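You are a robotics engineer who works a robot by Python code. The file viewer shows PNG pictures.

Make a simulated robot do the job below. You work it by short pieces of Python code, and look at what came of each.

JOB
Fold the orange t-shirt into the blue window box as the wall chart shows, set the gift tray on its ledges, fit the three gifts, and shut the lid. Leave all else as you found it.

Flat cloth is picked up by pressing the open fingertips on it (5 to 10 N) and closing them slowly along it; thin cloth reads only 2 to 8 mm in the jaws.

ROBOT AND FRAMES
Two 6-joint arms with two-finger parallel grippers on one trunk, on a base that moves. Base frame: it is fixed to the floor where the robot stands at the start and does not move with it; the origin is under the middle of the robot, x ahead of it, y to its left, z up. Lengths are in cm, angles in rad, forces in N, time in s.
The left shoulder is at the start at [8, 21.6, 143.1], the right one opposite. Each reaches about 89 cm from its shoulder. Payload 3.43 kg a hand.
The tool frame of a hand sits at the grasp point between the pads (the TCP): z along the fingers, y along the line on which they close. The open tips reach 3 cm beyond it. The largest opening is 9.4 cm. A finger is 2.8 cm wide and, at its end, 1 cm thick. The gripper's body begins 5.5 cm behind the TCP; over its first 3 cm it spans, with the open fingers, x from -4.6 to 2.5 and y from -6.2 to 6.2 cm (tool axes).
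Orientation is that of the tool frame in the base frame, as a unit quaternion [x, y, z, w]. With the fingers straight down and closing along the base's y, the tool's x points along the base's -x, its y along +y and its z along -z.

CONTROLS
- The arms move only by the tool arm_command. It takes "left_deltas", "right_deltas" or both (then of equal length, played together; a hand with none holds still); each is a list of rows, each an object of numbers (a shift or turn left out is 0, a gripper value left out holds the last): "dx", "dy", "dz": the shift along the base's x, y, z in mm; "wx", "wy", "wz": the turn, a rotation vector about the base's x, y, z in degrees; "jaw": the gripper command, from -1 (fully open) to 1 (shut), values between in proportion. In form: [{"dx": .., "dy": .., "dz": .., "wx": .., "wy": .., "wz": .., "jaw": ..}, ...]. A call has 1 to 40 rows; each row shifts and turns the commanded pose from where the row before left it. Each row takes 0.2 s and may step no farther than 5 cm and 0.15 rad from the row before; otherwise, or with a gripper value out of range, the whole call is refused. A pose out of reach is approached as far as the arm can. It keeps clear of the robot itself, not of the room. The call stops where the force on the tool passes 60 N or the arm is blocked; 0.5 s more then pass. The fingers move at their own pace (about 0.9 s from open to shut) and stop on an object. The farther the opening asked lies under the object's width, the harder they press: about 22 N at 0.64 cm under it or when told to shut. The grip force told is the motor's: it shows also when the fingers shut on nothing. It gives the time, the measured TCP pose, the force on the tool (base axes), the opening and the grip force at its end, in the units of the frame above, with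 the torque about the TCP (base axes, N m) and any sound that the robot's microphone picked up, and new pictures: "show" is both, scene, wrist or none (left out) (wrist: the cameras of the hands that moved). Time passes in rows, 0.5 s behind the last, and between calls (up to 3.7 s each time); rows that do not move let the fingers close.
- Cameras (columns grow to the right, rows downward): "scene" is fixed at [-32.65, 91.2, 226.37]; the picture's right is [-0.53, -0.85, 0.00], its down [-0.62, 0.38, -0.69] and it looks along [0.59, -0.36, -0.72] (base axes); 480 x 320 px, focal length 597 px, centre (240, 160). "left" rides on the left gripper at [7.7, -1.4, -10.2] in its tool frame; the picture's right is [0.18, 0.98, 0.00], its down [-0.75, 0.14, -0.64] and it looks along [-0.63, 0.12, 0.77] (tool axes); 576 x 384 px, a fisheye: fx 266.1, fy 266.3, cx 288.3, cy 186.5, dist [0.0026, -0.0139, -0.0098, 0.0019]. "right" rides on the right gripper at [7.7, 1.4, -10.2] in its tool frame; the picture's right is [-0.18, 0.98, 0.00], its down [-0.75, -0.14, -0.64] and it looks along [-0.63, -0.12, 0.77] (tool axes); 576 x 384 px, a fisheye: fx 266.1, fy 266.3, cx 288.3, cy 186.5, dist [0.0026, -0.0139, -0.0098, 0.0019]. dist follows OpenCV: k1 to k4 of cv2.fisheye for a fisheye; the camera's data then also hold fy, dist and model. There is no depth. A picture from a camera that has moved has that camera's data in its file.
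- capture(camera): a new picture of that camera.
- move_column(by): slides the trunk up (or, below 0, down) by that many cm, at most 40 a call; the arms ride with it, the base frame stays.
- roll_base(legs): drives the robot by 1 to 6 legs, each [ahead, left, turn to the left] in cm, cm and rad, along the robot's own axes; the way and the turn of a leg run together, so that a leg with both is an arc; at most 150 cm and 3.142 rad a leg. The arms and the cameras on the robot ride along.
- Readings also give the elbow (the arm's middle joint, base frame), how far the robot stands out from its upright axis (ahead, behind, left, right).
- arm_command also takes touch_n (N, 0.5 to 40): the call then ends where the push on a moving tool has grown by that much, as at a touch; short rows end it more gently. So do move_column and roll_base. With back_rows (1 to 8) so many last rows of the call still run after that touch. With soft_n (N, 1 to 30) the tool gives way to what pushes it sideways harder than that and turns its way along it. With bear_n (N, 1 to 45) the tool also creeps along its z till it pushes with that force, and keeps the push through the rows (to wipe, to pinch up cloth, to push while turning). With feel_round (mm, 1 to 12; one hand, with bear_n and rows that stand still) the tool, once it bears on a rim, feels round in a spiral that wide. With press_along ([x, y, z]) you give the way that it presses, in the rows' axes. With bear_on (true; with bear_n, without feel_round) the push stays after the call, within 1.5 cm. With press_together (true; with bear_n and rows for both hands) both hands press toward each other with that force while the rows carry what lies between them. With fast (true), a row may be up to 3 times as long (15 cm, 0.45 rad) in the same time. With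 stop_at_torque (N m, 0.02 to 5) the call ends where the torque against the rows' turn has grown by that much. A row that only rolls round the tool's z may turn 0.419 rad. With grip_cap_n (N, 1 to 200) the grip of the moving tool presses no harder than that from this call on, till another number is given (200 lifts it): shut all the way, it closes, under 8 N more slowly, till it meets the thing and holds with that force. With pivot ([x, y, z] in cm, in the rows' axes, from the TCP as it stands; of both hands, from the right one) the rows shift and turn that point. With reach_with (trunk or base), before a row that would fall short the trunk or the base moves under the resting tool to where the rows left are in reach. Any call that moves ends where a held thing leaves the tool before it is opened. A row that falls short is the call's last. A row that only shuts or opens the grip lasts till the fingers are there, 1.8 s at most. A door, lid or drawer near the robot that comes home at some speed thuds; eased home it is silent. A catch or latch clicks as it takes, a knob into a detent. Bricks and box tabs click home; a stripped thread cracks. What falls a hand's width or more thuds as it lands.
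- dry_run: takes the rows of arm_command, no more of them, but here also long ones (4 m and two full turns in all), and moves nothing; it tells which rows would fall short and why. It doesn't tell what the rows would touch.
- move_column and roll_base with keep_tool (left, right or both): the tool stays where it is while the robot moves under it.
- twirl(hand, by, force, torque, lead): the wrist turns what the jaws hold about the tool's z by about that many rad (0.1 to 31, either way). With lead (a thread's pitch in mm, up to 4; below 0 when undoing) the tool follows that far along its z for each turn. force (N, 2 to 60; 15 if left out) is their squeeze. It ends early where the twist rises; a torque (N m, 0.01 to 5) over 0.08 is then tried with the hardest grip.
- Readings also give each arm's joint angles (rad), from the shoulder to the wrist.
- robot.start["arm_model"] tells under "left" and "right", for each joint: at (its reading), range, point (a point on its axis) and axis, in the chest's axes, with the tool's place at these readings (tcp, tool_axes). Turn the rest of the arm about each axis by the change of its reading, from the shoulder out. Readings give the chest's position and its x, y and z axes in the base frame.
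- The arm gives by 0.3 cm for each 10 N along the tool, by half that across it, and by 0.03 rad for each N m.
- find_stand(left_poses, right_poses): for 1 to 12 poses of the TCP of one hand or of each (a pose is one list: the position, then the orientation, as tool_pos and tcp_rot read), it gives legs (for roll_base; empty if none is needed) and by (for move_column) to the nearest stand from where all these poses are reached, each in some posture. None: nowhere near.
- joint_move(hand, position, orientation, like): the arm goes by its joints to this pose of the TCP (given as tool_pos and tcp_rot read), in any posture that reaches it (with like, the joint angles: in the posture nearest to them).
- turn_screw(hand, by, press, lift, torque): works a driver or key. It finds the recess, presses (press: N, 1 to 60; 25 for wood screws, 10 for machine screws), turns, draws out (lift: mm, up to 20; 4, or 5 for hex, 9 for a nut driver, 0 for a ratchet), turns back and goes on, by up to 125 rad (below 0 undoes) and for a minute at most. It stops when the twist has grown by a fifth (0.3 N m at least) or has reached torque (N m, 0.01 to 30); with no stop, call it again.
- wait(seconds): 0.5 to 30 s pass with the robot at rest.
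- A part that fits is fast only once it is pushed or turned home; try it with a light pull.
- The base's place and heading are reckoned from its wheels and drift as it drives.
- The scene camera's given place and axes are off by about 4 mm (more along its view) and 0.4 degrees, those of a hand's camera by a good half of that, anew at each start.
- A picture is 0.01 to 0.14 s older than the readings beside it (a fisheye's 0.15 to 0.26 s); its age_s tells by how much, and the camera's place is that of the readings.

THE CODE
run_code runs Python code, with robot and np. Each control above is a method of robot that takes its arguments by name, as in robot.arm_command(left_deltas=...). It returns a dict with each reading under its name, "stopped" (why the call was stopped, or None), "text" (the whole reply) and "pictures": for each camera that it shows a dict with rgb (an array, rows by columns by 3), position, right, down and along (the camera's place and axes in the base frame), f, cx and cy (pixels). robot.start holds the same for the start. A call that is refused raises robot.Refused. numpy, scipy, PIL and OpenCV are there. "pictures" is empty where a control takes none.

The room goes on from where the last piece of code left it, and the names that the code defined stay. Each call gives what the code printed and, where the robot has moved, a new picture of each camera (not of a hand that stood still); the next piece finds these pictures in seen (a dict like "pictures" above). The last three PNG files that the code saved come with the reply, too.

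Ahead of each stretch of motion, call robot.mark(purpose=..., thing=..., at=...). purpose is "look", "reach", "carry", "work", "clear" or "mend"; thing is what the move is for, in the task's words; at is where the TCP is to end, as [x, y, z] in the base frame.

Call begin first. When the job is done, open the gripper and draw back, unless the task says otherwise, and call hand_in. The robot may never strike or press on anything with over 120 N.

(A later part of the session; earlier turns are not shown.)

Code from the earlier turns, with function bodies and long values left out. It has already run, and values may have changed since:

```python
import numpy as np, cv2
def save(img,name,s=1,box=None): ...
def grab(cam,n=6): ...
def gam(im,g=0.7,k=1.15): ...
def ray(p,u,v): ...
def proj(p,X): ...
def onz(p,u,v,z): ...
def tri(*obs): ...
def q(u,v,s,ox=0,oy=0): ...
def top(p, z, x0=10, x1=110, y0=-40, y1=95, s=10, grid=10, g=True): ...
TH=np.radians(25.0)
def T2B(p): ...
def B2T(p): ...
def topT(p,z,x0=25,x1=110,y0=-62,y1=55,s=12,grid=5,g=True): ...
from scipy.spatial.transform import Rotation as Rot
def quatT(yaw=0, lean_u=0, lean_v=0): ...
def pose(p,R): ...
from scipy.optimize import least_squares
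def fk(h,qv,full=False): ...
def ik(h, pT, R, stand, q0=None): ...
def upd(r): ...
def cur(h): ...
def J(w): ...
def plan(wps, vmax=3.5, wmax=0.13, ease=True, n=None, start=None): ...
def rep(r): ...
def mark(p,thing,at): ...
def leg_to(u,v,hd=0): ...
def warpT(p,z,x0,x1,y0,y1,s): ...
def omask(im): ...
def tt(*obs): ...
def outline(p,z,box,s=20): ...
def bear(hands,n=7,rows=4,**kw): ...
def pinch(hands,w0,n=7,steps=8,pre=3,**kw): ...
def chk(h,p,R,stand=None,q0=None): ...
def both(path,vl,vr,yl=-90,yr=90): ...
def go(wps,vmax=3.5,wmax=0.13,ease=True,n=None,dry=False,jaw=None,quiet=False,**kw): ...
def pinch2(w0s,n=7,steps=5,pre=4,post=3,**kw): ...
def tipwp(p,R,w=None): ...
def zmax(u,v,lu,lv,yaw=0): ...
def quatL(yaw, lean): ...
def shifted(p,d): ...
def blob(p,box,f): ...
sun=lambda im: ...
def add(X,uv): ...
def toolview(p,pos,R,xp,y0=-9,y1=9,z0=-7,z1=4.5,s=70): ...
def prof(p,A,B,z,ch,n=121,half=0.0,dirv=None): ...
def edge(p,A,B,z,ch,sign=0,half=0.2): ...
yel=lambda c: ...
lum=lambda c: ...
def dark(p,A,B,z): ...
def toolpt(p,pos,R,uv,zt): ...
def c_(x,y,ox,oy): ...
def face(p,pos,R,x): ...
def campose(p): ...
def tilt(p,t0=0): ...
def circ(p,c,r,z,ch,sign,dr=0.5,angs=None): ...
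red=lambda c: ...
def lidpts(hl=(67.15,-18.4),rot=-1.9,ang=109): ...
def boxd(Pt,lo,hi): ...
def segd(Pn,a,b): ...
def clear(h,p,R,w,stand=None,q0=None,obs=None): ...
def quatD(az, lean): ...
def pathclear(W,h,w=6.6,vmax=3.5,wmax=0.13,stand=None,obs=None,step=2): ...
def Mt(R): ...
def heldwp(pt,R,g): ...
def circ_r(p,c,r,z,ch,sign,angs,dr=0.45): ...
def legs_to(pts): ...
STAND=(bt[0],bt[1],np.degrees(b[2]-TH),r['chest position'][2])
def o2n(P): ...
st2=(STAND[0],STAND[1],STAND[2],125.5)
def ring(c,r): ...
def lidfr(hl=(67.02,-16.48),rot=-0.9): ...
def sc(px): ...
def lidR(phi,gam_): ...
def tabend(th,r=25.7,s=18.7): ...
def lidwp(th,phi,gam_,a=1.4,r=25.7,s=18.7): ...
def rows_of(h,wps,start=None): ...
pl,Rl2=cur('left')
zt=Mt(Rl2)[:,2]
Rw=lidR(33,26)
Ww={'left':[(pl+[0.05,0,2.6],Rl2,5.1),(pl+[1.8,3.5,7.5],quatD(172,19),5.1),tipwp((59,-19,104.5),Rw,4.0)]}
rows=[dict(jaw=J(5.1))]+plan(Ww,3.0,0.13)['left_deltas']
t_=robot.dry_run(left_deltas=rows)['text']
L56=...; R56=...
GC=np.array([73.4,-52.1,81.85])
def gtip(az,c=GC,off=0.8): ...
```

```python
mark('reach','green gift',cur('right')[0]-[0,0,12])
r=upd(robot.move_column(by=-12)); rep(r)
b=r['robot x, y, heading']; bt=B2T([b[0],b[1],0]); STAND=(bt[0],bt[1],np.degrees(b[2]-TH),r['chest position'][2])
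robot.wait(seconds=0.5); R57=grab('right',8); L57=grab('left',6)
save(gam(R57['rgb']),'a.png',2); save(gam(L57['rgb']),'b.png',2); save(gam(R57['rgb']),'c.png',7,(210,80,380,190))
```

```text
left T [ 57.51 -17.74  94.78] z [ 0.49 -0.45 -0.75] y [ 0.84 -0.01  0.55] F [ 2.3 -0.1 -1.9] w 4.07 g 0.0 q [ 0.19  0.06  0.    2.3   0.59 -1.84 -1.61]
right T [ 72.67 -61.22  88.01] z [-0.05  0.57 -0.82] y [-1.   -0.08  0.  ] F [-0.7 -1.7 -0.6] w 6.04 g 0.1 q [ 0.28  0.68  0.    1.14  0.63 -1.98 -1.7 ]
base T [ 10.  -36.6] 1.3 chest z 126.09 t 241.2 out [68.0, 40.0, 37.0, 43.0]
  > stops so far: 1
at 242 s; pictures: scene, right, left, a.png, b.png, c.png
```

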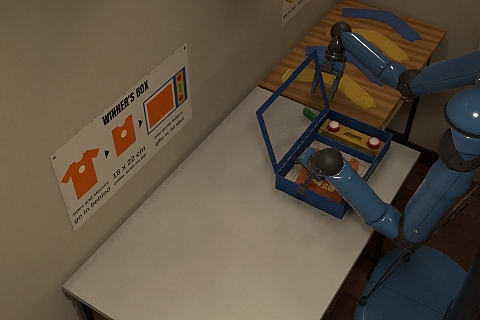

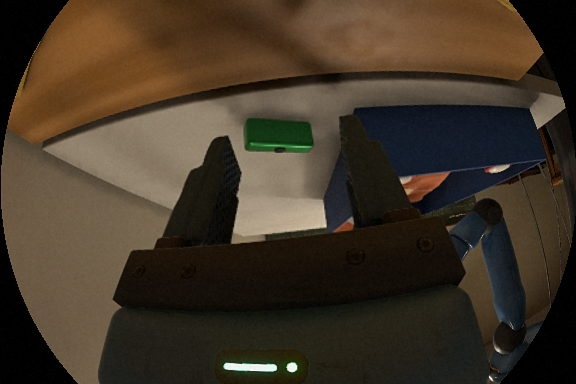

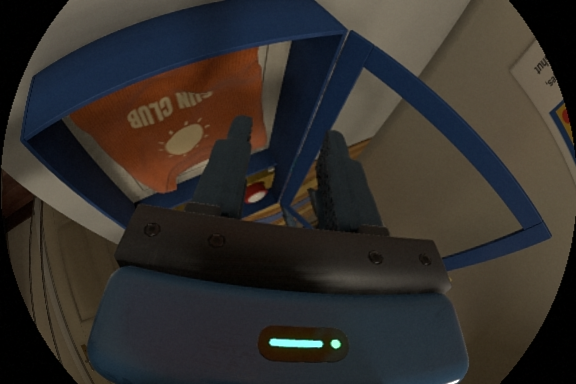

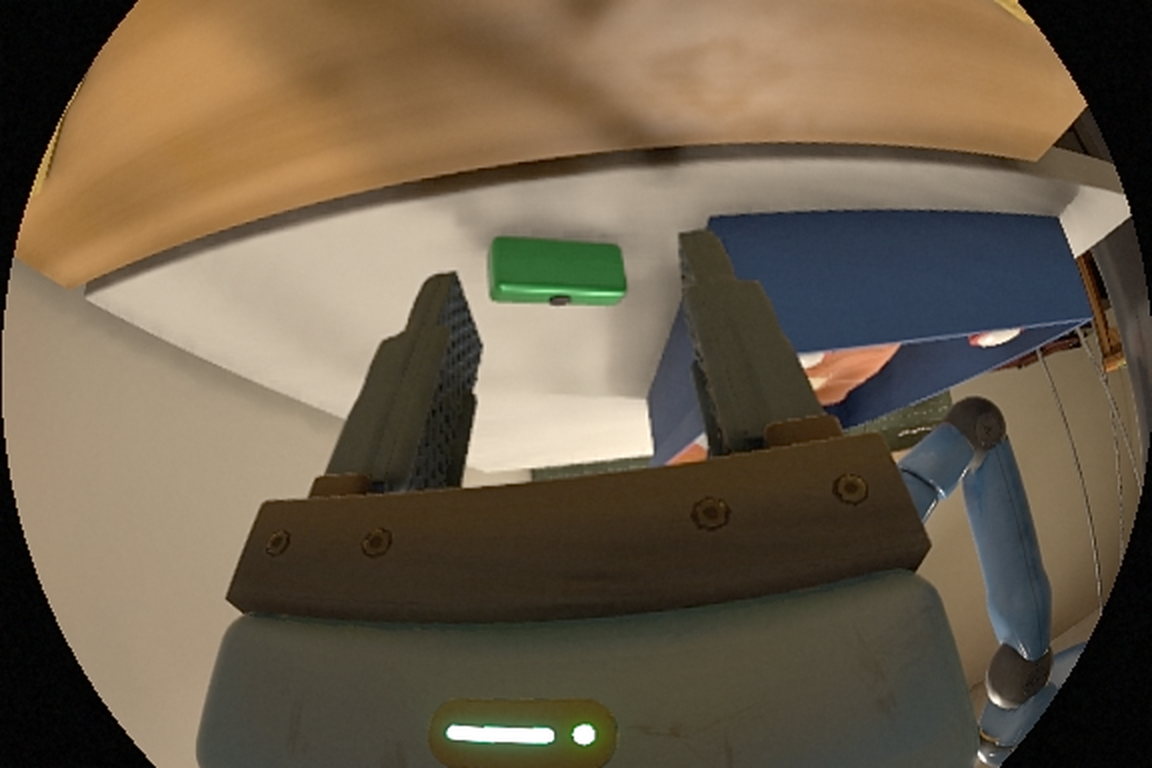

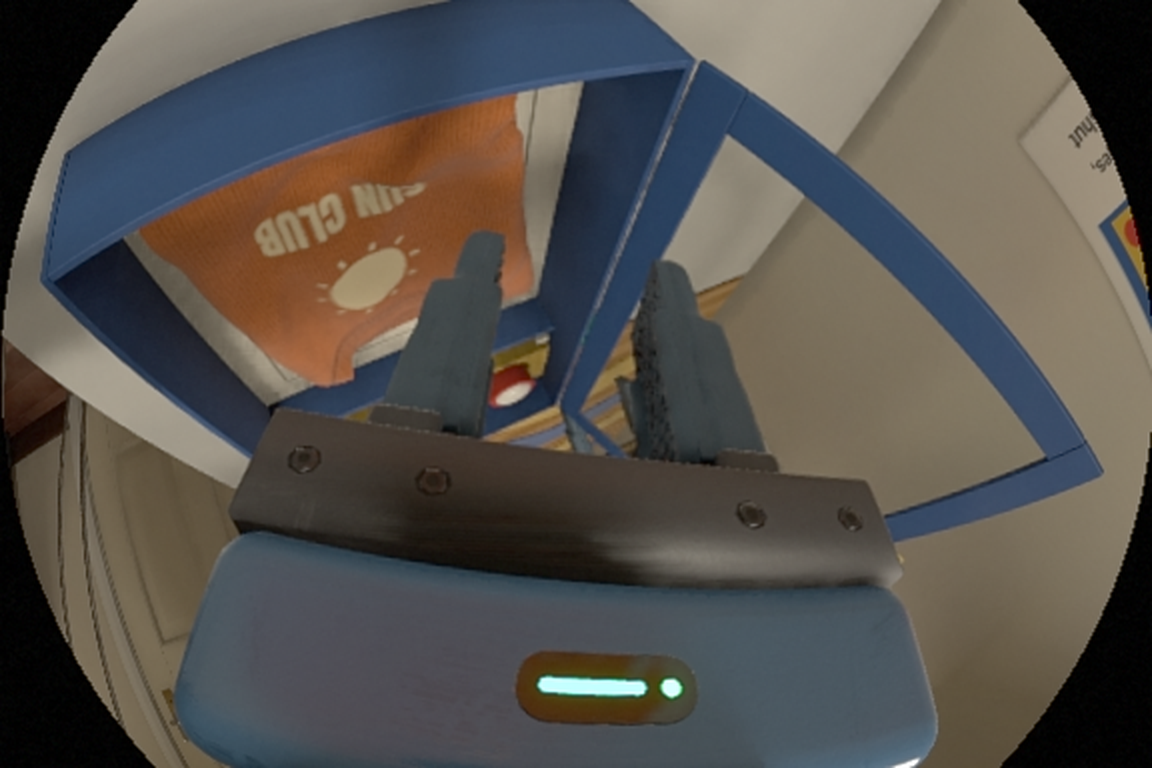

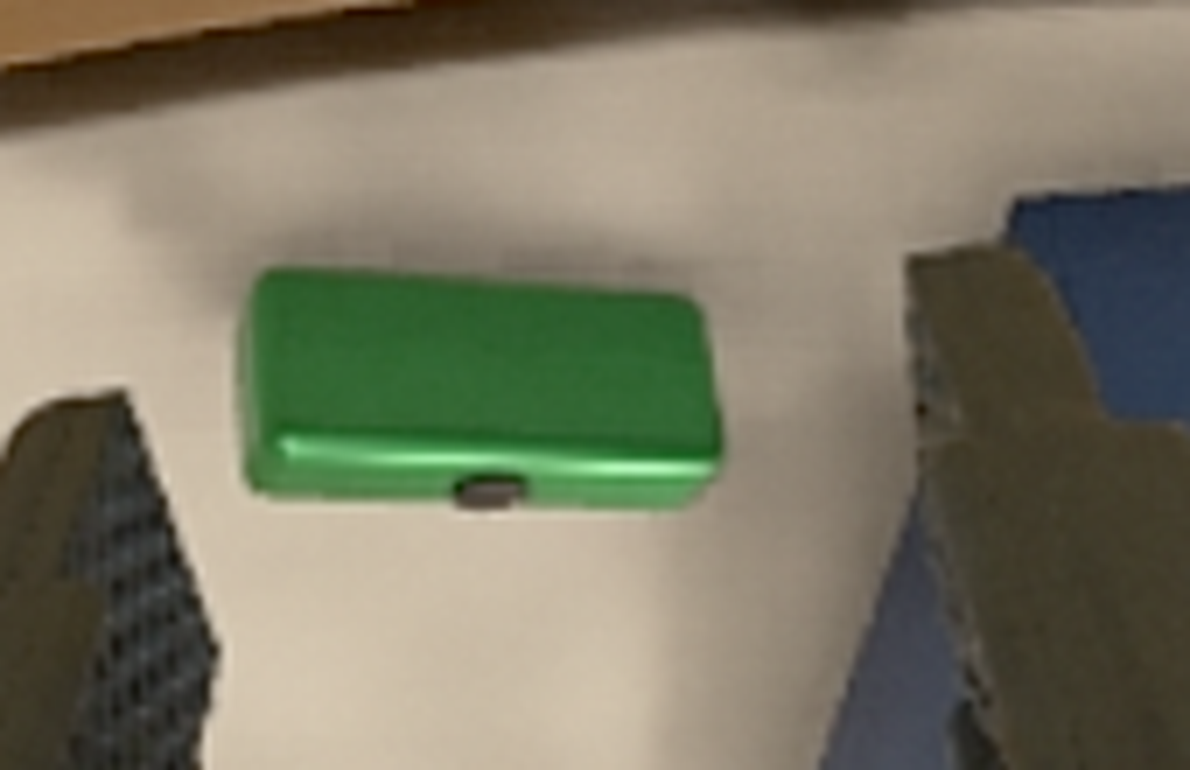

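```python
from scipy.spatial import ConvexHull
def gcont(p,box,S=6,thr=None):
    x0,y0,x1,y1=box; im=cv2.resize(p['rgb'][y0:y1,x0:x1].astype(np.float32),None,fx=S,fy=S,interpolation=cv2.INTER_CUBIC)
    g=im[...,1]-np.maximum(im[...,0],im[...,2]*1.0); gn=g/(im.sum(-1)/3+10)
    m=(gn>(thr or 0.12)).astype(np.uint8); n,l,st,_=cv2.connectedComponentsWithStats(m); k=1+np.argmax(st[1:,4]); 
    c=max(cv2.findContours((l==k).astype(np.uint8),cv2.RETR_EXTERNAL,cv2.CHAIN_APPROX_NONE)[0],key=len)[:,0]
    return (c[::6]+.5)/S-.5+[x0,y0]
sph=np.array([[np.cos(a)*np.cos(b_),np.sin(a)*np.cos(b_),np.sin(b_)] for a in np.radians(np.arange(0,360,22.5)) for b_ in np.radians(np.arange(-90,91,22.5))])
def boxpts(c,Rm,dim,r=0.25):
    cs=np.array([[i,j,k] for i in(-1,1) for j in(-1,1) for k in(-1,1)])*(np.array(dim)/2-r)
    return ((cs[:,None]+r*sph[None]).reshape(-1,3))@Rm.T+c
def sdist(p,P,cont):
    h=ConvexHull(proj(p,T2B(P))); return (cont@h.equations[:,:2].T+h.equations[:,2]).max(1)
C56=gcont(R56,(230,15,310,70));C57=gcont(R57,(235,108,325,165))
def mod(x): return boxpts([x[0],x[1],x[6]+x[5]/2],Rot.from_euler('z',x[2],degrees=True).as_matrix(),x[3:6])
sol=least_squares(lambda x:np.r_[sdist(R56,mod(x),C56),sdist(R57,mod(x),C57)],[73.4,-52.1,-21,5.8,1.6,2.4,80],loss='soft_l1',f_scale=0.4,diff_step=1e-4); print(sol.x.round(2),np.median(abs(sol.fun)))
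print('button',B2T(tri((R56,*q(199,197,4,220,0)),(R57,*q(490,493,7,210,80)))[0]))
for a_,b_ in [((972,229),(1103,471)),((937,191),(1086,443)),((907,222),(1048,458))]:
    X,e=tri((L56,*q(*a_,2)),(L57,*q(*b_,2))); print(B2T(X).round(2),e)
```

```text
[ 73.35 -52.67 -23.21   5.79   1.7    2.49  80.25] 0.18122657512315676
button [ 73.37 -52.72  82.91]
[ 75.1  -16.65 108.73] [0.06, 0.06]
[ 74.02 -16.43 106.74] [0.01, 0.01]
[ 74.13 -18.72 106.7 ] [0.02, 0.02]
at 242 s; pictures: none, as the robot has not moved
```

```python
LID,WALL=lidpts((67.02,-16.48),-0.9,110.1)
GC=np.array([73.35,-52.5,82.05]); AZ=-47; Rgg=quatD(AZ,32); tg=gtip(AZ,GC)
W={'right':[tipwp((72.8,-56.5,84.6),quatD(-64,33.5),5.6),tipwp(tg+[0.35,-0.7,1.6],quatD(-50,32),5.4),tipwp(tg,Rgg,5.4)]}
pathclear(W,'right',5.6,1.5,0.07,step=1)
print(clear('right',*W['right'][-1][:2],5.4))
go(W,vmax=1.5,wmax=0.07,dry=True)
```

```text
12 rows; least clearance {'fing': (2.4, 11), 'body': (2.3, 11), 'cam': (9.7, 10), 'wrist': (4.8, 9), 'fore': (2.3, 11)}
({'fing': 2.5, 'body': 2.3, 'cam': 9.7, 'wrist': 4.8, 'fore': 2.3}, array([ 0.07,  0.94,  0.  ,  0.57,  0.4 , -1.9 , -2.31]), 0.0)
12 rows every row is in reach
at 242 s; pictures: scene
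```

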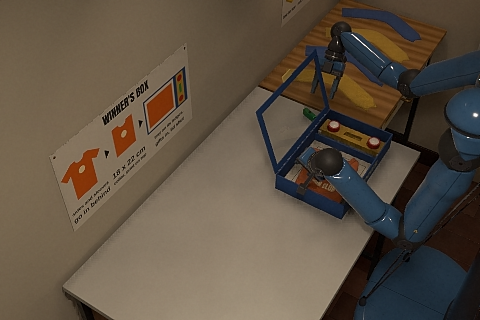

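```python
mark('reach','green gift',W['right'][-1][0])
r=go(W,vmax=1.5,wmax=0.07)
robot.wait(seconds=0.5); R58=grab('right',8); L58=grab('left',4)
save(gam(R58['rgb']),'a.png',2); save(gam(L58['rgb']),'b.png',2)
p_,R_=cur('right'); print('tip',p_+3*Mt(R_)[:,2])
```

```text
left T [ 57.53 -17.73  94.72] z [ 0.49 -0.45 -0.75] y [ 0.84 -0.01  0.55] F [ 2.3 -0.1 -1.7] w 4.07 g 0.0 q [ 0.19  0.06  0.    2.3   0.59 -1.84 -1.61]
right T [ 73.87 -53.08  84.57] z [-0.37  0.39 -0.85] y [-0.73 -0.69  0.  ] F [-0.3 -3.7 -0.7] w 5.43 g 0.1 q [ 0.07  0.96  0.    0.53  0.4  -1.89 -2.32]
base T [ 10.  -36.6] 1.3 chest z 126.09 t 244.4 out [76.0, 40.0, 37.0, 35.0]
  > right joints allow a turn about the tool's z of: [5.236, -0.698]
  > stops so far: 1
tip [ 72.77 -51.92  82.03]
at 245 s; pictures: scene, right, a.png, b.png
```

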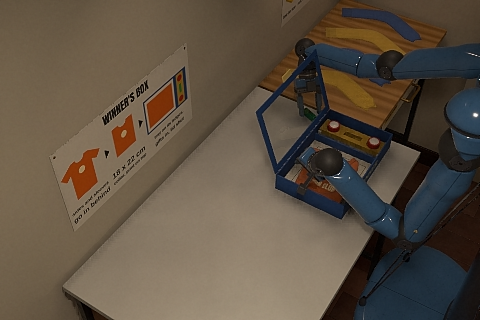

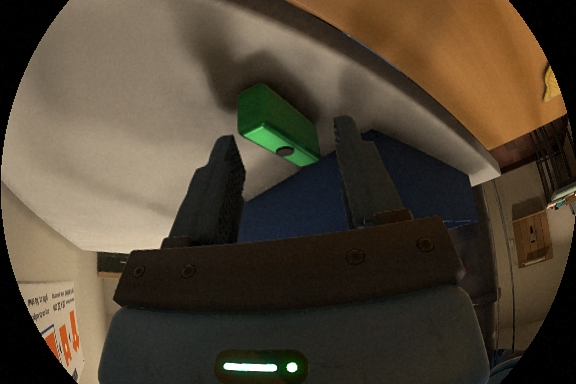

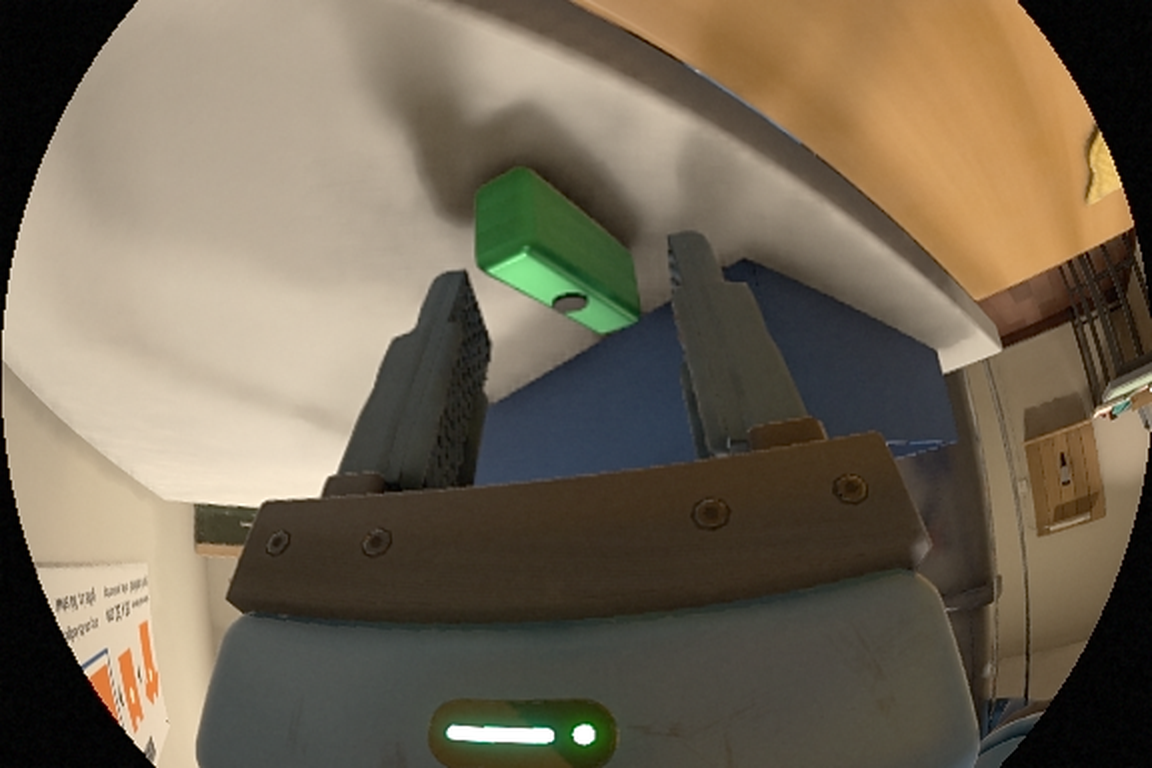

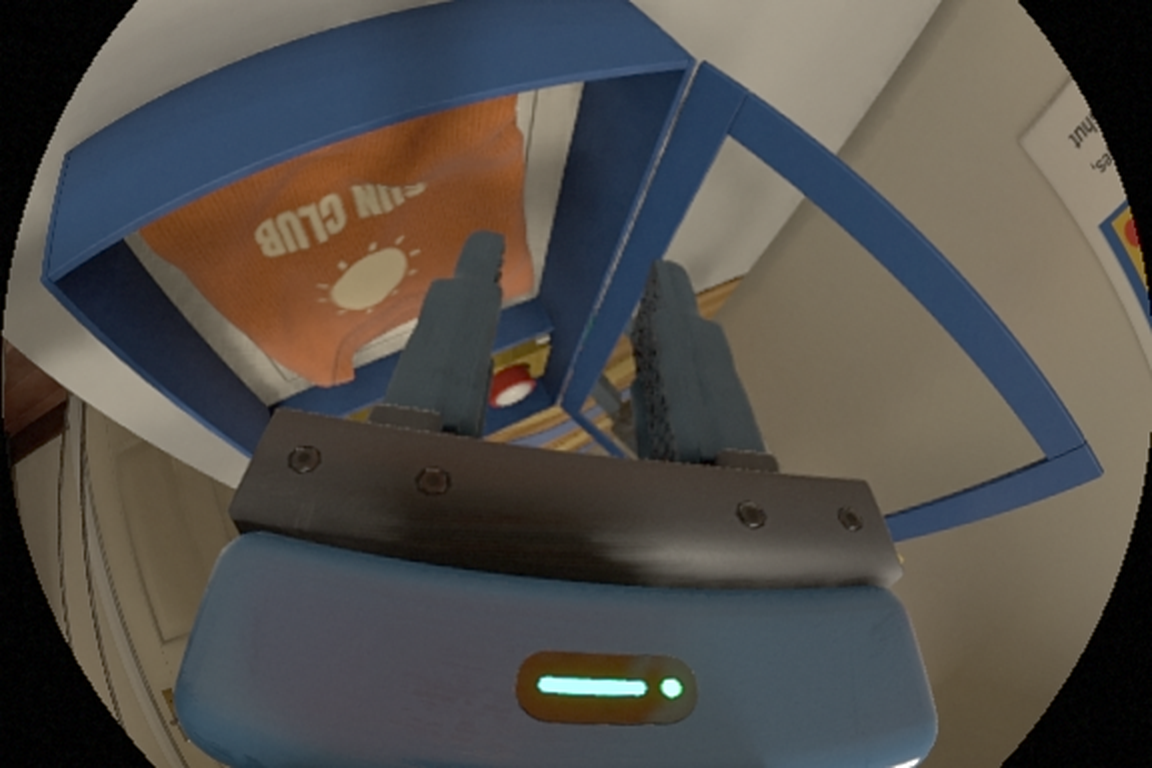

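```python
C58=gcont(R58,(228,75,330,175),thr=0.14)
sol=least_squares(lambda x:np.r_[sdist(R56,mod(x),C56),sdist(R57,mod(x),C57),sdist(R58,mod(x),C58)],sol.x,loss='soft_l1',f_scale=0.4,diff_step=1e-4); print(sol.x.round(2),np.median(abs(sol.fun)))
p_,R_=cur('right'); M=Mt(R_)
for sx in (1.4,-1.4): print('finger corner',(p_+M@[sx,0,3]).round(2))
c=np.array([sol.x[0],sol.x[1],sol.x[6]+sol.x[5]]); print('top centre in tool',(M.T@(c-p_)).round(2))
print('button',B2T(tri((R56,*q(199,197,4,220,0)),(R57,*q(490,493,7,210,80)),(R58,*q(570,303,2)))[0]))
```

```text
[ 73.36 -52.31 -21.96   5.88   1.64   2.56  80.05] 0.4351376523995327
finger corner [ 73.58 -52.78  81.29]
finger corner [ 71.96 -51.06  82.78]
top centre in tool [ 0.27 -0.16  2.14]
button [ 73.41 -52.47  82.79]
at 245 s; pictures: none, as the robot has not moved
```

```python
rows=[dict(jaw=J(w)) for w in (4.2,3.4,2.9,2.5,2.1,1.7,1.3,0.9,0.9)]
r=upd(robot.arm_command(right_deltas=rows,grip_cap_n=15)); rep(r)
R59=grab('right',8); save(gam(R59['rgb']),'a.png',6,(210,60,370,200))
```

```text
left T [ 57.51 -17.72  94.72] z [ 0.49 -0.45 -0.75] y [ 0.84 -0.01  0.55] F [ 2.4 -0.1 -1.9] w 4.07 g 0.0 q [ 0.19  0.06  0.    2.3   0.59 -1.84 -1.61]
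right T [ 73.86 -53.09  84.59] z [-0.36  0.39 -0.85] y [-0.73 -0.68 -0.  ] F [-0.4 -3.7 -0.1] w 1.71 g 14.7 q [ 0.07  0.96  0.    0.54  0.4  -1.89 -2.32]
base T [ 10.  -36.6] 1.3 chest z 126.09 t 248.5 out [76.0, 40.0, 37.0, 35.0]
  > right joints allow a turn about the tool's z of: [5.236, -0.698]
  > stops so far: 1
at 249 s; pictures: scene, right, a.png
```

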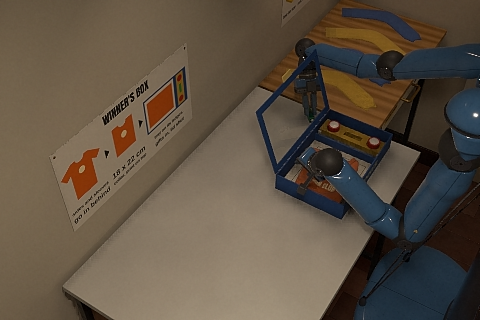

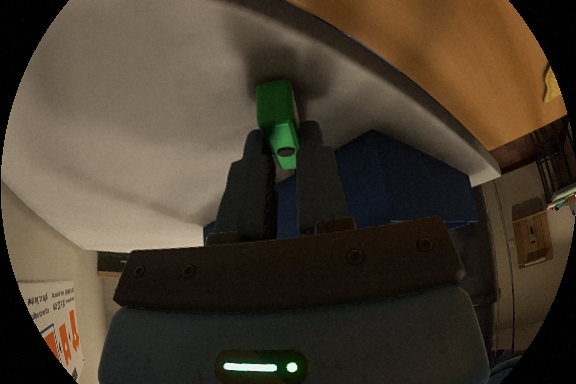

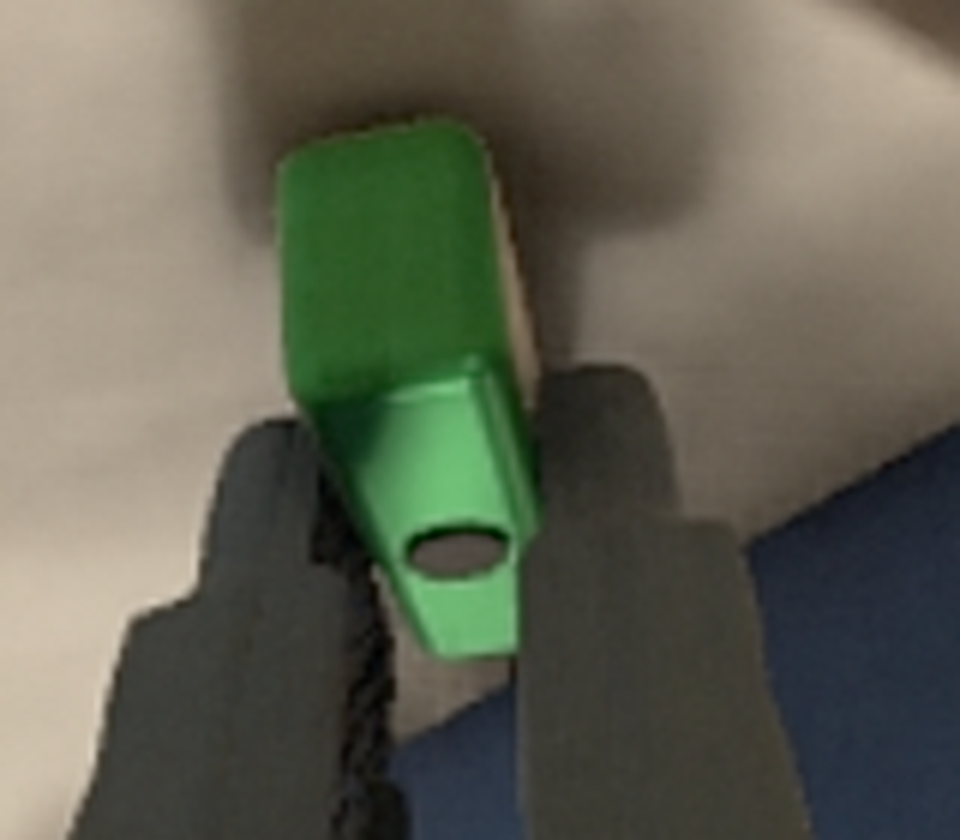

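```python
p_,R_=cur('right'); M=Mt(R_); Rg59=R_; pg59=p_
C59=gcont(R59,(228,70,330,175),thr=0.14)
keep=(C59[:,1]<124)&~((C59[:,0]>291)&(C59[:,1]>88))|((C59[:,1]>167.5)&(C59[:,0]<294)&(C59[:,0]>283))
yaw=np.degrees(np.arctan2(M[1,0],M[0,0])); print('yaw',yaw)
f=lambda x:sdist(R59,mod([x[0],x[1],yaw,5.85,1.7,2.55,80.05]),C59[keep])
s2=least_squares(f,[73.3,-52.4],loss='soft_l1',f_scale=0.4,diff_step=1e-4); print(s2.x,np.median(abs(s2.fun)))
bt_=B2T(onz(R59,*q(458,552,6,210,60),82.78)); print('button',bt_,'in 58:',B2T(onz(R58,*q(570,303,2),82.78)))
cb=np.array([*s2.x,80.05]); g3=M.T@(cb-p_); print(g3, M.T@(np.array([*bt_[:2],80.05])-p_))
BP=(boxpts(cb+[0,0,1.28],Rot.from_euler('z',yaw,degrees=True).as_matrix(),(5.85,1.7,2.55))[::7]-p_)@M
def rz(a): return Rot.from_euler('z',a,degrees=True)
Rp3=rz(179.1-yaw-360)*R_
SL=np.array([54.75,-48.15,82.78])
W={'right':[heldwp(cb+[0,-0.8,1.5],rz(-4)*R_,g3),heldwp((72.3,-59.5,84),quatD(-88,40),g3),heldwp((64,-61.5,88.8),quatD(-132,46),g3),heldwp((56.5,-54.5,90),quatD(-168,39),g3),heldwp(SL+[0,0,4.8],Rp3,g3)]}
pathclear(W,'right',1.7,3.0,0.11,step=1)
rows=plan(W,3.0,0.11)['right_deltas']; p,R=cur('right'); O=np.vstack([LID,WALL]); out=[]
for rw in rows:
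    p=p+B2T([rw['dx'],rw['dy'],rw['dz']])/10;R=Rot.from_rotvec(np.radians([rw['wx'],rw['wy'],rw['wz']]))*R
    Bw=BP@Mt(R).T+p; out.append((round(float(np.linalg.norm(Bw[:,None]-O[None],axis=2).min()),1),round(float(Bw[:,2].min()),1)))
print(out); go(W,vmax=3.0,wmax=0.11,dry=True)
```

```text
yaw -46.797520076184746
[ 73.23 -52.21] 0.20129031108561435
button [ 73.26 -52.29  82.78] in 58: [ 73.37 -52.31  82.78]
[ 1.5  -0.14  4.42] [ 1.56 -0.1   4.38]
24 rows; least clearance {'fing': (3.3, 22), 'body': (2.3, 0), 'cam': (8.0, 23), 'wrist': (4.7, 0), 'fore': (3.0, 0)}
[(4.4, 81.0), (4.5, 81.9), (4.6, 82.4), (4.7, 82.7), (5.1, 82.9), (5.4, 83.1), (5.7, 83.4), (5.8, 83.8), (5.5, 84.4), (5.1, 85.1), (4.8, 85.8), (4.7, 86.6), (4.8, 87.3), (5.2, 87.8), (5.8, 88.2), (6.2, 88.6), (5.7, 88.9), (5.0, 89.2), (4.3, 89.5), (3.7, 89.6), (3.0, 89.6), (2.5, 88.9), (3.7, 88.0), (4.6, 87.6)]
24 rows every row is in reach
at 249 s; pictures: scene
```

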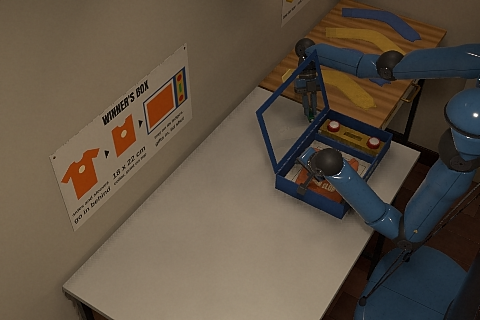

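```python
mark('carry','green gift',W['right'][-1][0])
r=go(W,vmax=3.0,wmax=0.11)
robot.wait(seconds=0.5); R60=grab('right',8)
save(gam(R60['rgb']),'a.png',2); save(topT(R60,84.0,46,66,-54,-42,45,1),'b.png'); save(gam(R60['rgb']),'c.png',6,(210,20,370,200))
```

```text
left T [ 57.52 -17.72  94.71] z [ 0.49 -0.45 -0.75] y [ 0.84 -0.01  0.55] F [ 2.4  0.6 -1.7] w 4.07 g 0.1 q [ 0.19  0.06  0.    2.3   0.59 -1.84 -1.61]
right T [ 53.57 -47.91  92.06] z [ 0.53 -0.01 -0.85] y [0.02 1.   0.  ] F [-0.7 -3.4 -1.9] w 1.71 g 14.6 q [-0.38 -0.06  0.    2.42 -0.23 -1.83  0.3 ]
base T [ 10.  -36.6] 1.3 chest z 126.09 t 253.7 out [52.0, 40.0, 37.0, 35.0]
  > right joints allow a turn about the tool's z of: [2.618, -3.316]
  > stops so far: 1
at 254 s; pictures: scene, right, a.png, b.png, c.png
```

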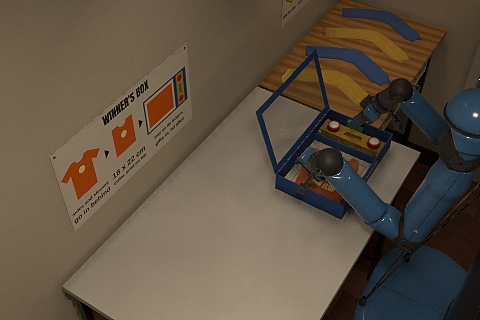

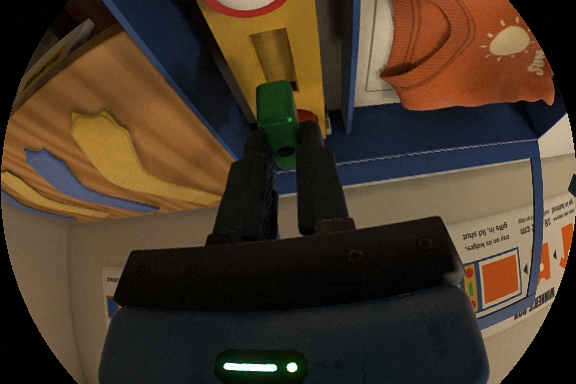

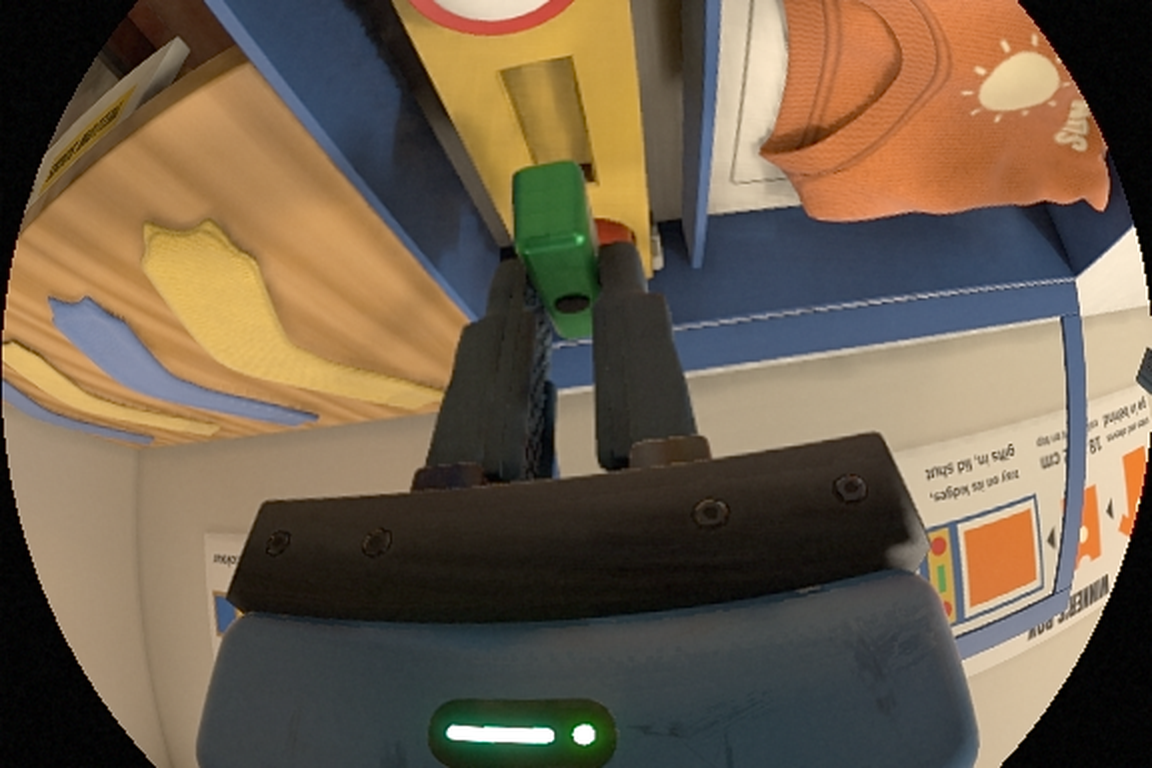

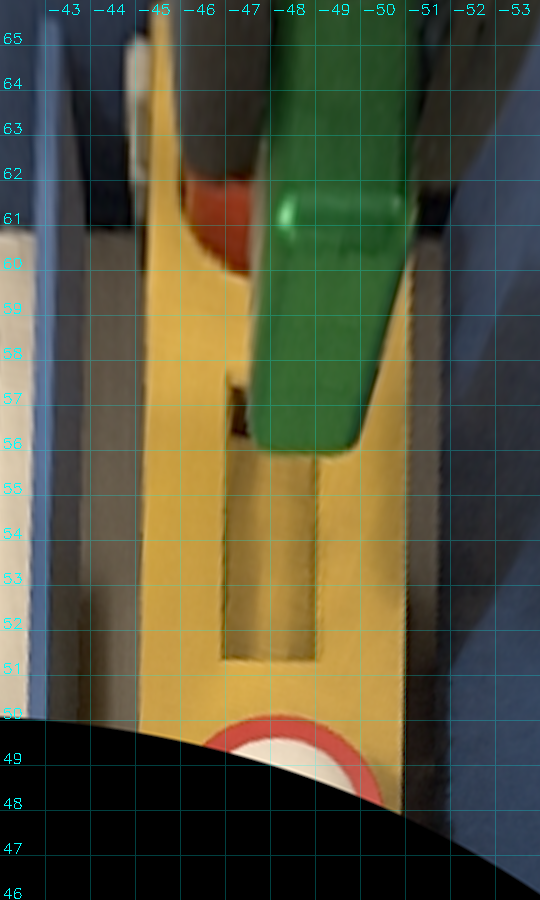

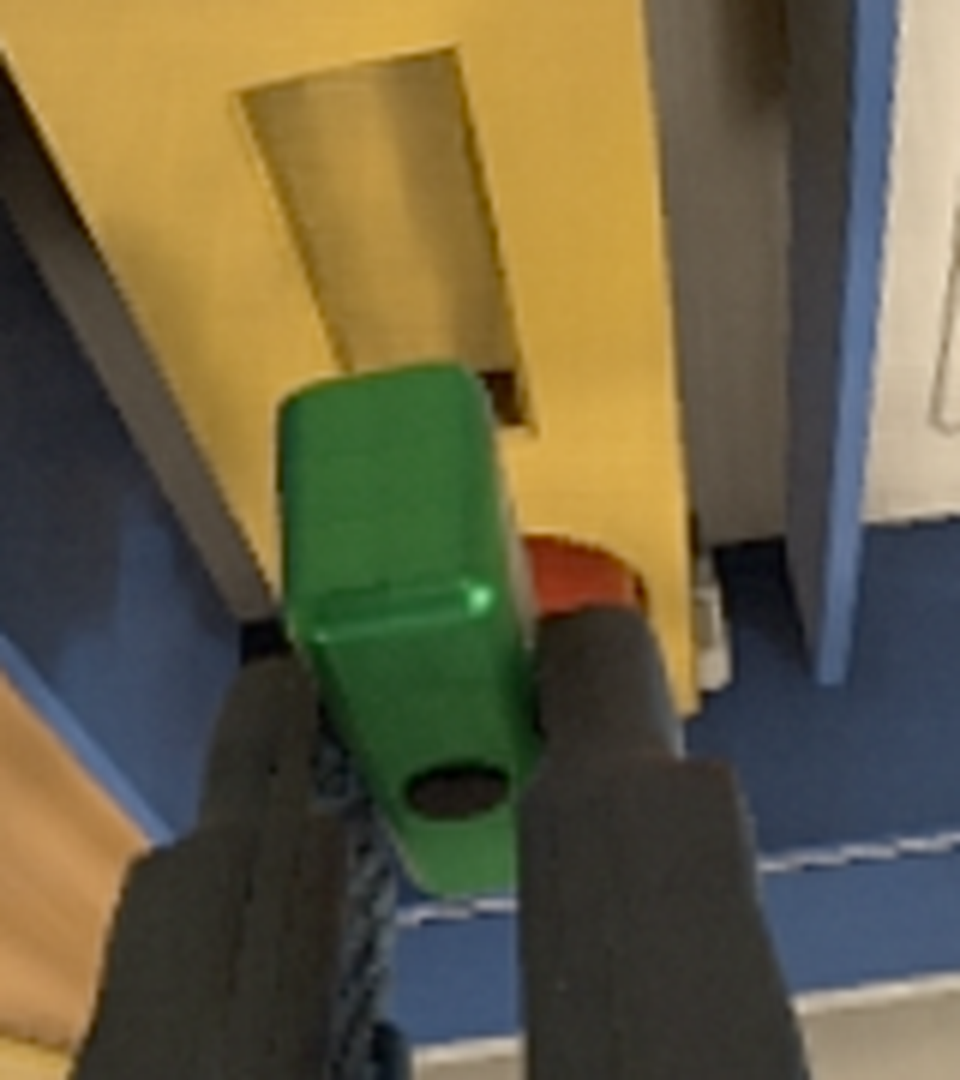

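```python
for nm,px in [('near right',(238,93)),('near left',(456,44)),('far left in',(527,425)),('far left out',(536,436))]:
    print(nm,B2T(onz(R60,*q(*px,6,210,20),84.03)).round(2))
for u in (52,53.5,55,57):
    print(u,edge(R60,(u,-45.6),(u,-44.6),84.03,yel,-1).round(2),edge(R60,(u,-50.4),(u,-51.4),84.03,yel,-1).round(2))
print([edge(R60,(50.8,v),(51.9,v),84.03,lum,-1).round(2) for v in (-47.3,-48,-48.7)])
p_,R_=cur('right'); M=Mt(R_); print('bar bottom',(p_+M@g3).round(2)); Rb_=R_*Rg59.inv(); print('bar yaw',(Rb_.as_euler('ZYX',degrees=True)+[yaw,0,0]).round(2))
print(B2T(np.array(R60['position'])))
L60=grab('left',4); save(gam(L60['rgb']),'a.png',4,(140,120,340,260))
```

```text
near right [ 51.3  -49.02  84.03]
near left [ 51.29 -46.9   84.03]
far left in [ 57.39 -47.12  84.03]
far left out [ 57.65 -47.05  84.03]
52 [ 52.   -45.07] [ 52.   -51.11]
53.5 [ 53.5  -45.08] [ 53.5 -51.1]
55 [ 55.   -45.09] [ 55.   -51.12]
57 [ 57.   -45.13] [ 57.   -51.17]
[array([ 51.3, -47.3]), array([ 51.26, -48.  ]), array([ 51.27, -48.7 ])]
bar bottom [ 54.65 -48.06  87.52]
bar yaw [-180.92    0.16   -0.06]
[ 41.66 -46.32  96.57]
at 254 s; pictures: a.png
```

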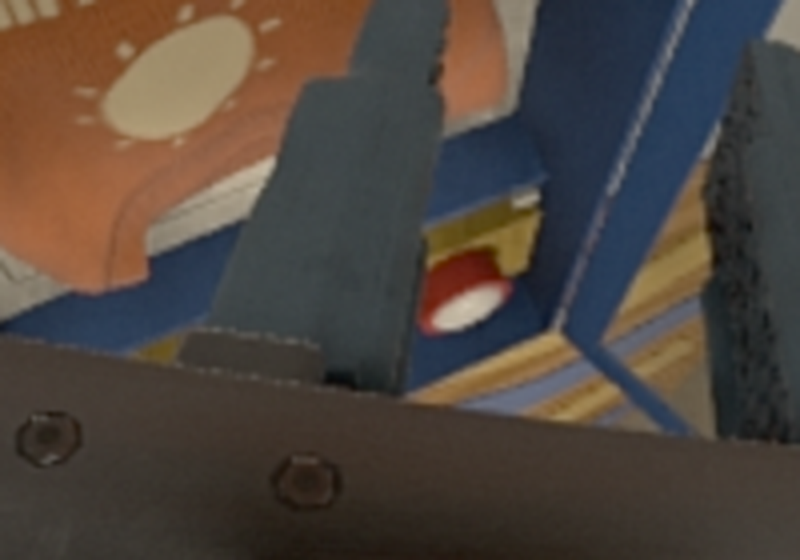

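```python
SL=np.array([54.52,-48.05,82.8]); Rp3=R_
W={'right':[heldwp(SL+[0,0,1.45],Rp3,g3)]}
mark('carry','green gift',heldwp(SL,Rp3,g3)[0])
r=go(W,vmax=0.9,quiet=True)
robot.wait(seconds=0.5); R61=grab('right',8)
p_,R_=cur('right'); print('bar bottom',(p_+Mt(R_)@g3).round(2),B2T(r['right_contact_force']).round(1))
print([edge(R61,(50.8,v),(51.7,v),84.03,lum,-1).round(2) for v in (-47.3,-48,-48.7)])
save(gam(R61['rgb']),'a.png',8,(220,40,340,170))
```

```text
bar bottom [ 54.6  -48.13  84.28] [-0.5 -0.1 -0.7]
[array([ 51.33, -47.3 ]), array([ 51.33, -48.  ]), array([ 51.3, -48.7])]
at 256 s; pictures: scene, right, a.png
```

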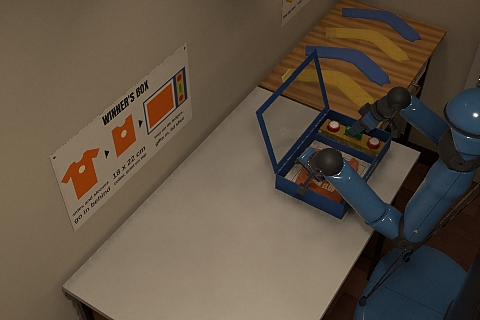

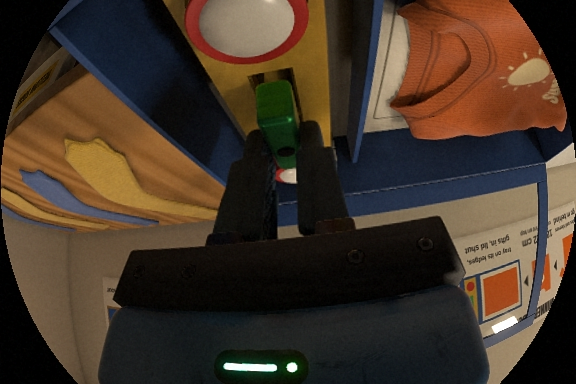

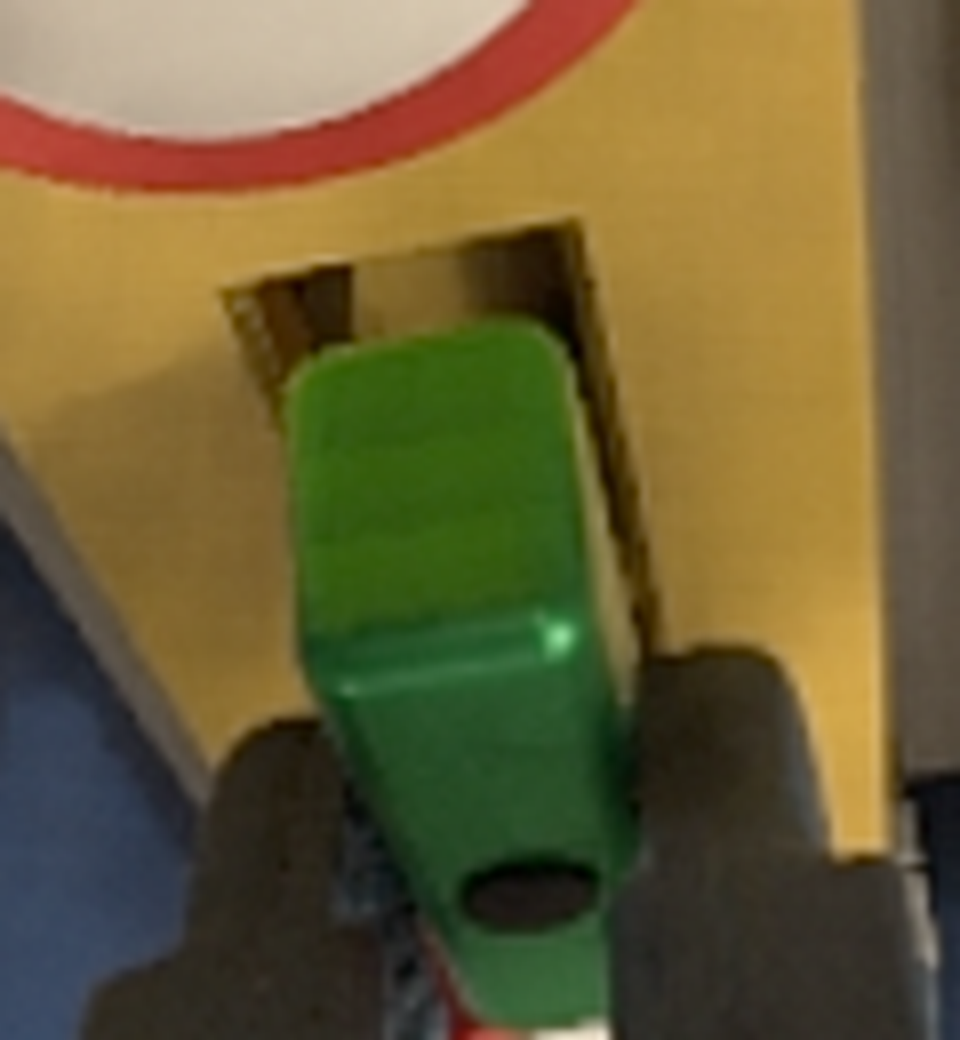

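```python
SL=np.array([54.46,-48.06,82.88])
W={'right':[heldwp(SL+[0,0,1.25],R_,g3),heldwp(SL,R_,g3)]}
r=go(W,vmax=0.35,touch_n=6)
robot.wait(seconds=0.5); R62=grab('right',8)
p_,R2_=cur('right'); print('bar bottom',(p_+Mt(R2_)@g3).round(2))
save(gam(R62['rgb']),'a.png',8,(220,40,340,170))
```

```text
STOPPED stopped in row 5 (right hand): the force on the tool changed by as much as was asked; the commanded pose now lies on the row's line, as far along as the tool got
left T [ 57.52 -17.72  94.71] z [ 0.49 -0.45 -0.75] y [ 0.84 -0.01  0.55] F [ 3.1  1.1 -1.3] w 4.07 g 0.0 q [ 0.19  0.06  0.    2.3   0.59 -1.84 -1.61]
right T [ 53.37 -47.85  88.4 ] z [ 0.53 -0.01 -0.85] y [0.02 1.   0.  ] F [-0.1 -1.3 -1. ] w 1.71 g 12.7 q [-0.39 -0.14  0.    2.35 -0.22 -1.69  0.34]
base T [ 10.  -36.6] 1.3 chest z 126.08 t 257.9 out [52.0, 40.0, 37.0, 35.0]
  > right joints allow a turn about the tool's z of: [2.618, -3.316]
  > stops so far: 1
  > stopped in row 5 (right hand): the force on the tool changed by as much as was asked; the commanded pose now lies on the row's line, as far along as the tool got
bar bottom [ 54.45 -48.    83.86]
at 258 s; pictures: scene, right, a.png
```

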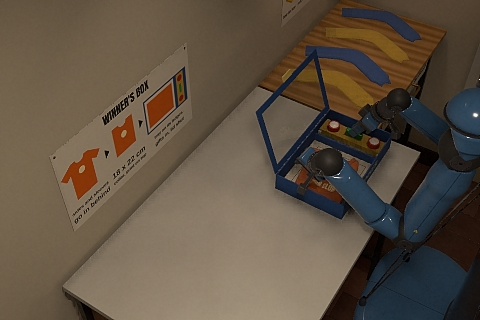

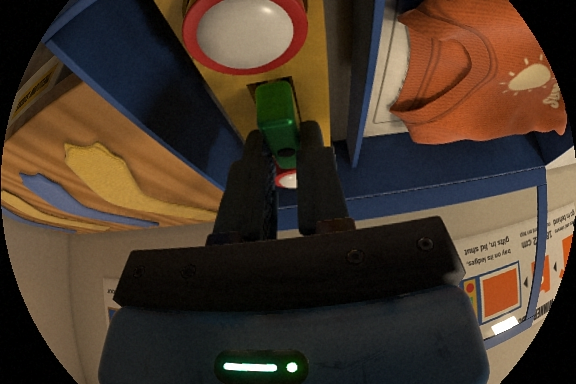

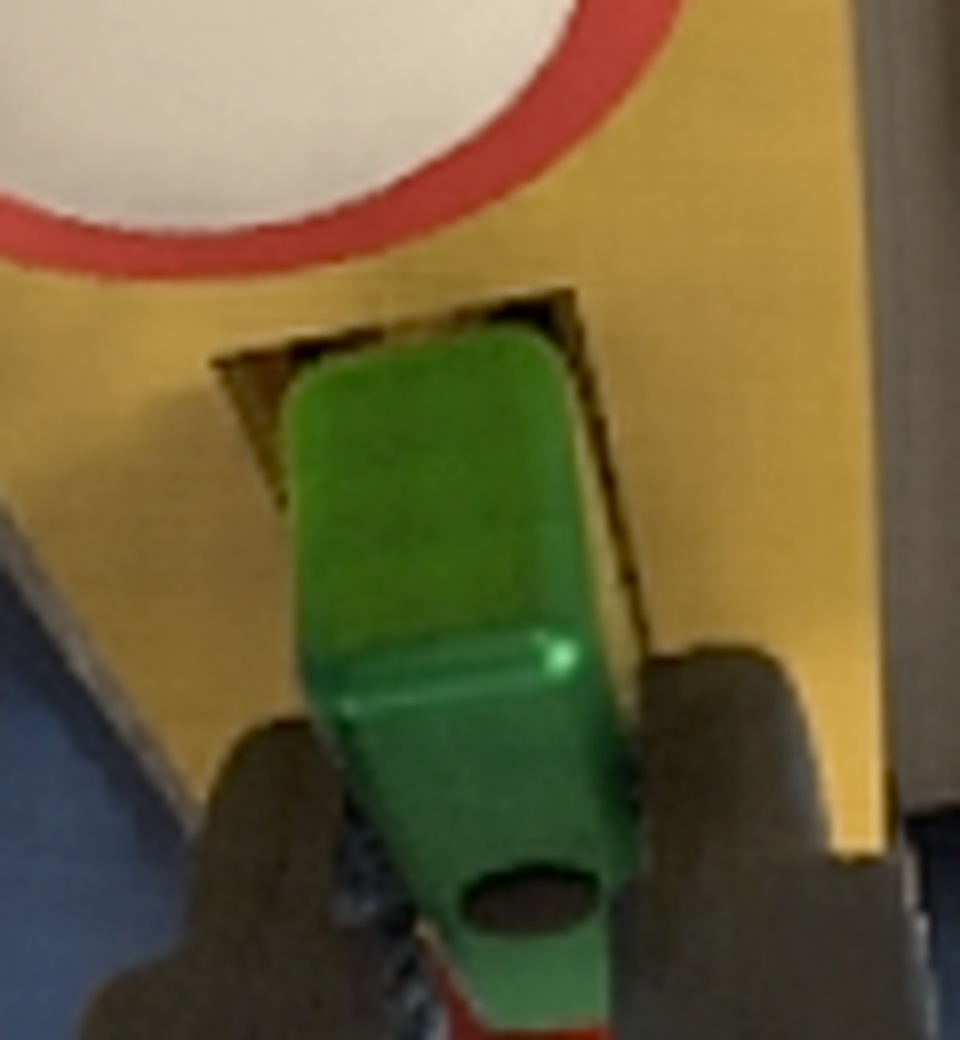

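```python
SL=np.array([54.66,-48.1,82.88])
W={'right':[heldwp(SL+[0,0,1.08],R_,g3),heldwp(SL,R_,g3)]}
rows=rows_of('right',[W['right'][0]])+[dict()]+[dict(dz=-1.8)]*6
r=upd(robot.arm_command(right_deltas=rows,touch_n=6)); rep(r)
robot.wait(seconds=0.5); R63=grab('right',8)
p_,R2_=cur('right'); print('bar bottom',(p_+Mt(R2_)@g3).round(2))
save(gam(R63['rgb']),'a.png',8,(220,40,340,170))
```

```text
left T [ 57.51 -17.72  94.72] z [ 0.49 -0.45 -0.75] y [ 0.84 -0.01  0.55] F [ 2.7  1.1 -1.6] w 4.07 g 0.1 q [ 0.19  0.06  0.    2.3   0.59 -1.84 -1.61]
right T [ 53.59 -47.97  87.44] z [ 0.53 -0.01 -0.85] y [0.02 1.   0.  ] F [-0.2 -1.6 -0.9] w 1.71 g 13.3 q [-0.38 -0.15  0.    2.33 -0.22 -1.65  0.34]
base T [ 10.  -36.6] 1.3 chest z 126.09 t 260.5 out [52.0, 40.0, 37.0, 35.0]
  > right joints allow a turn about the tool's z of: [2.618, -3.316]
  > stops so far: 1
bar bottom [ 54.67 -48.13  82.9 ]
at 261 s; pictures: scene, right, a.png
```

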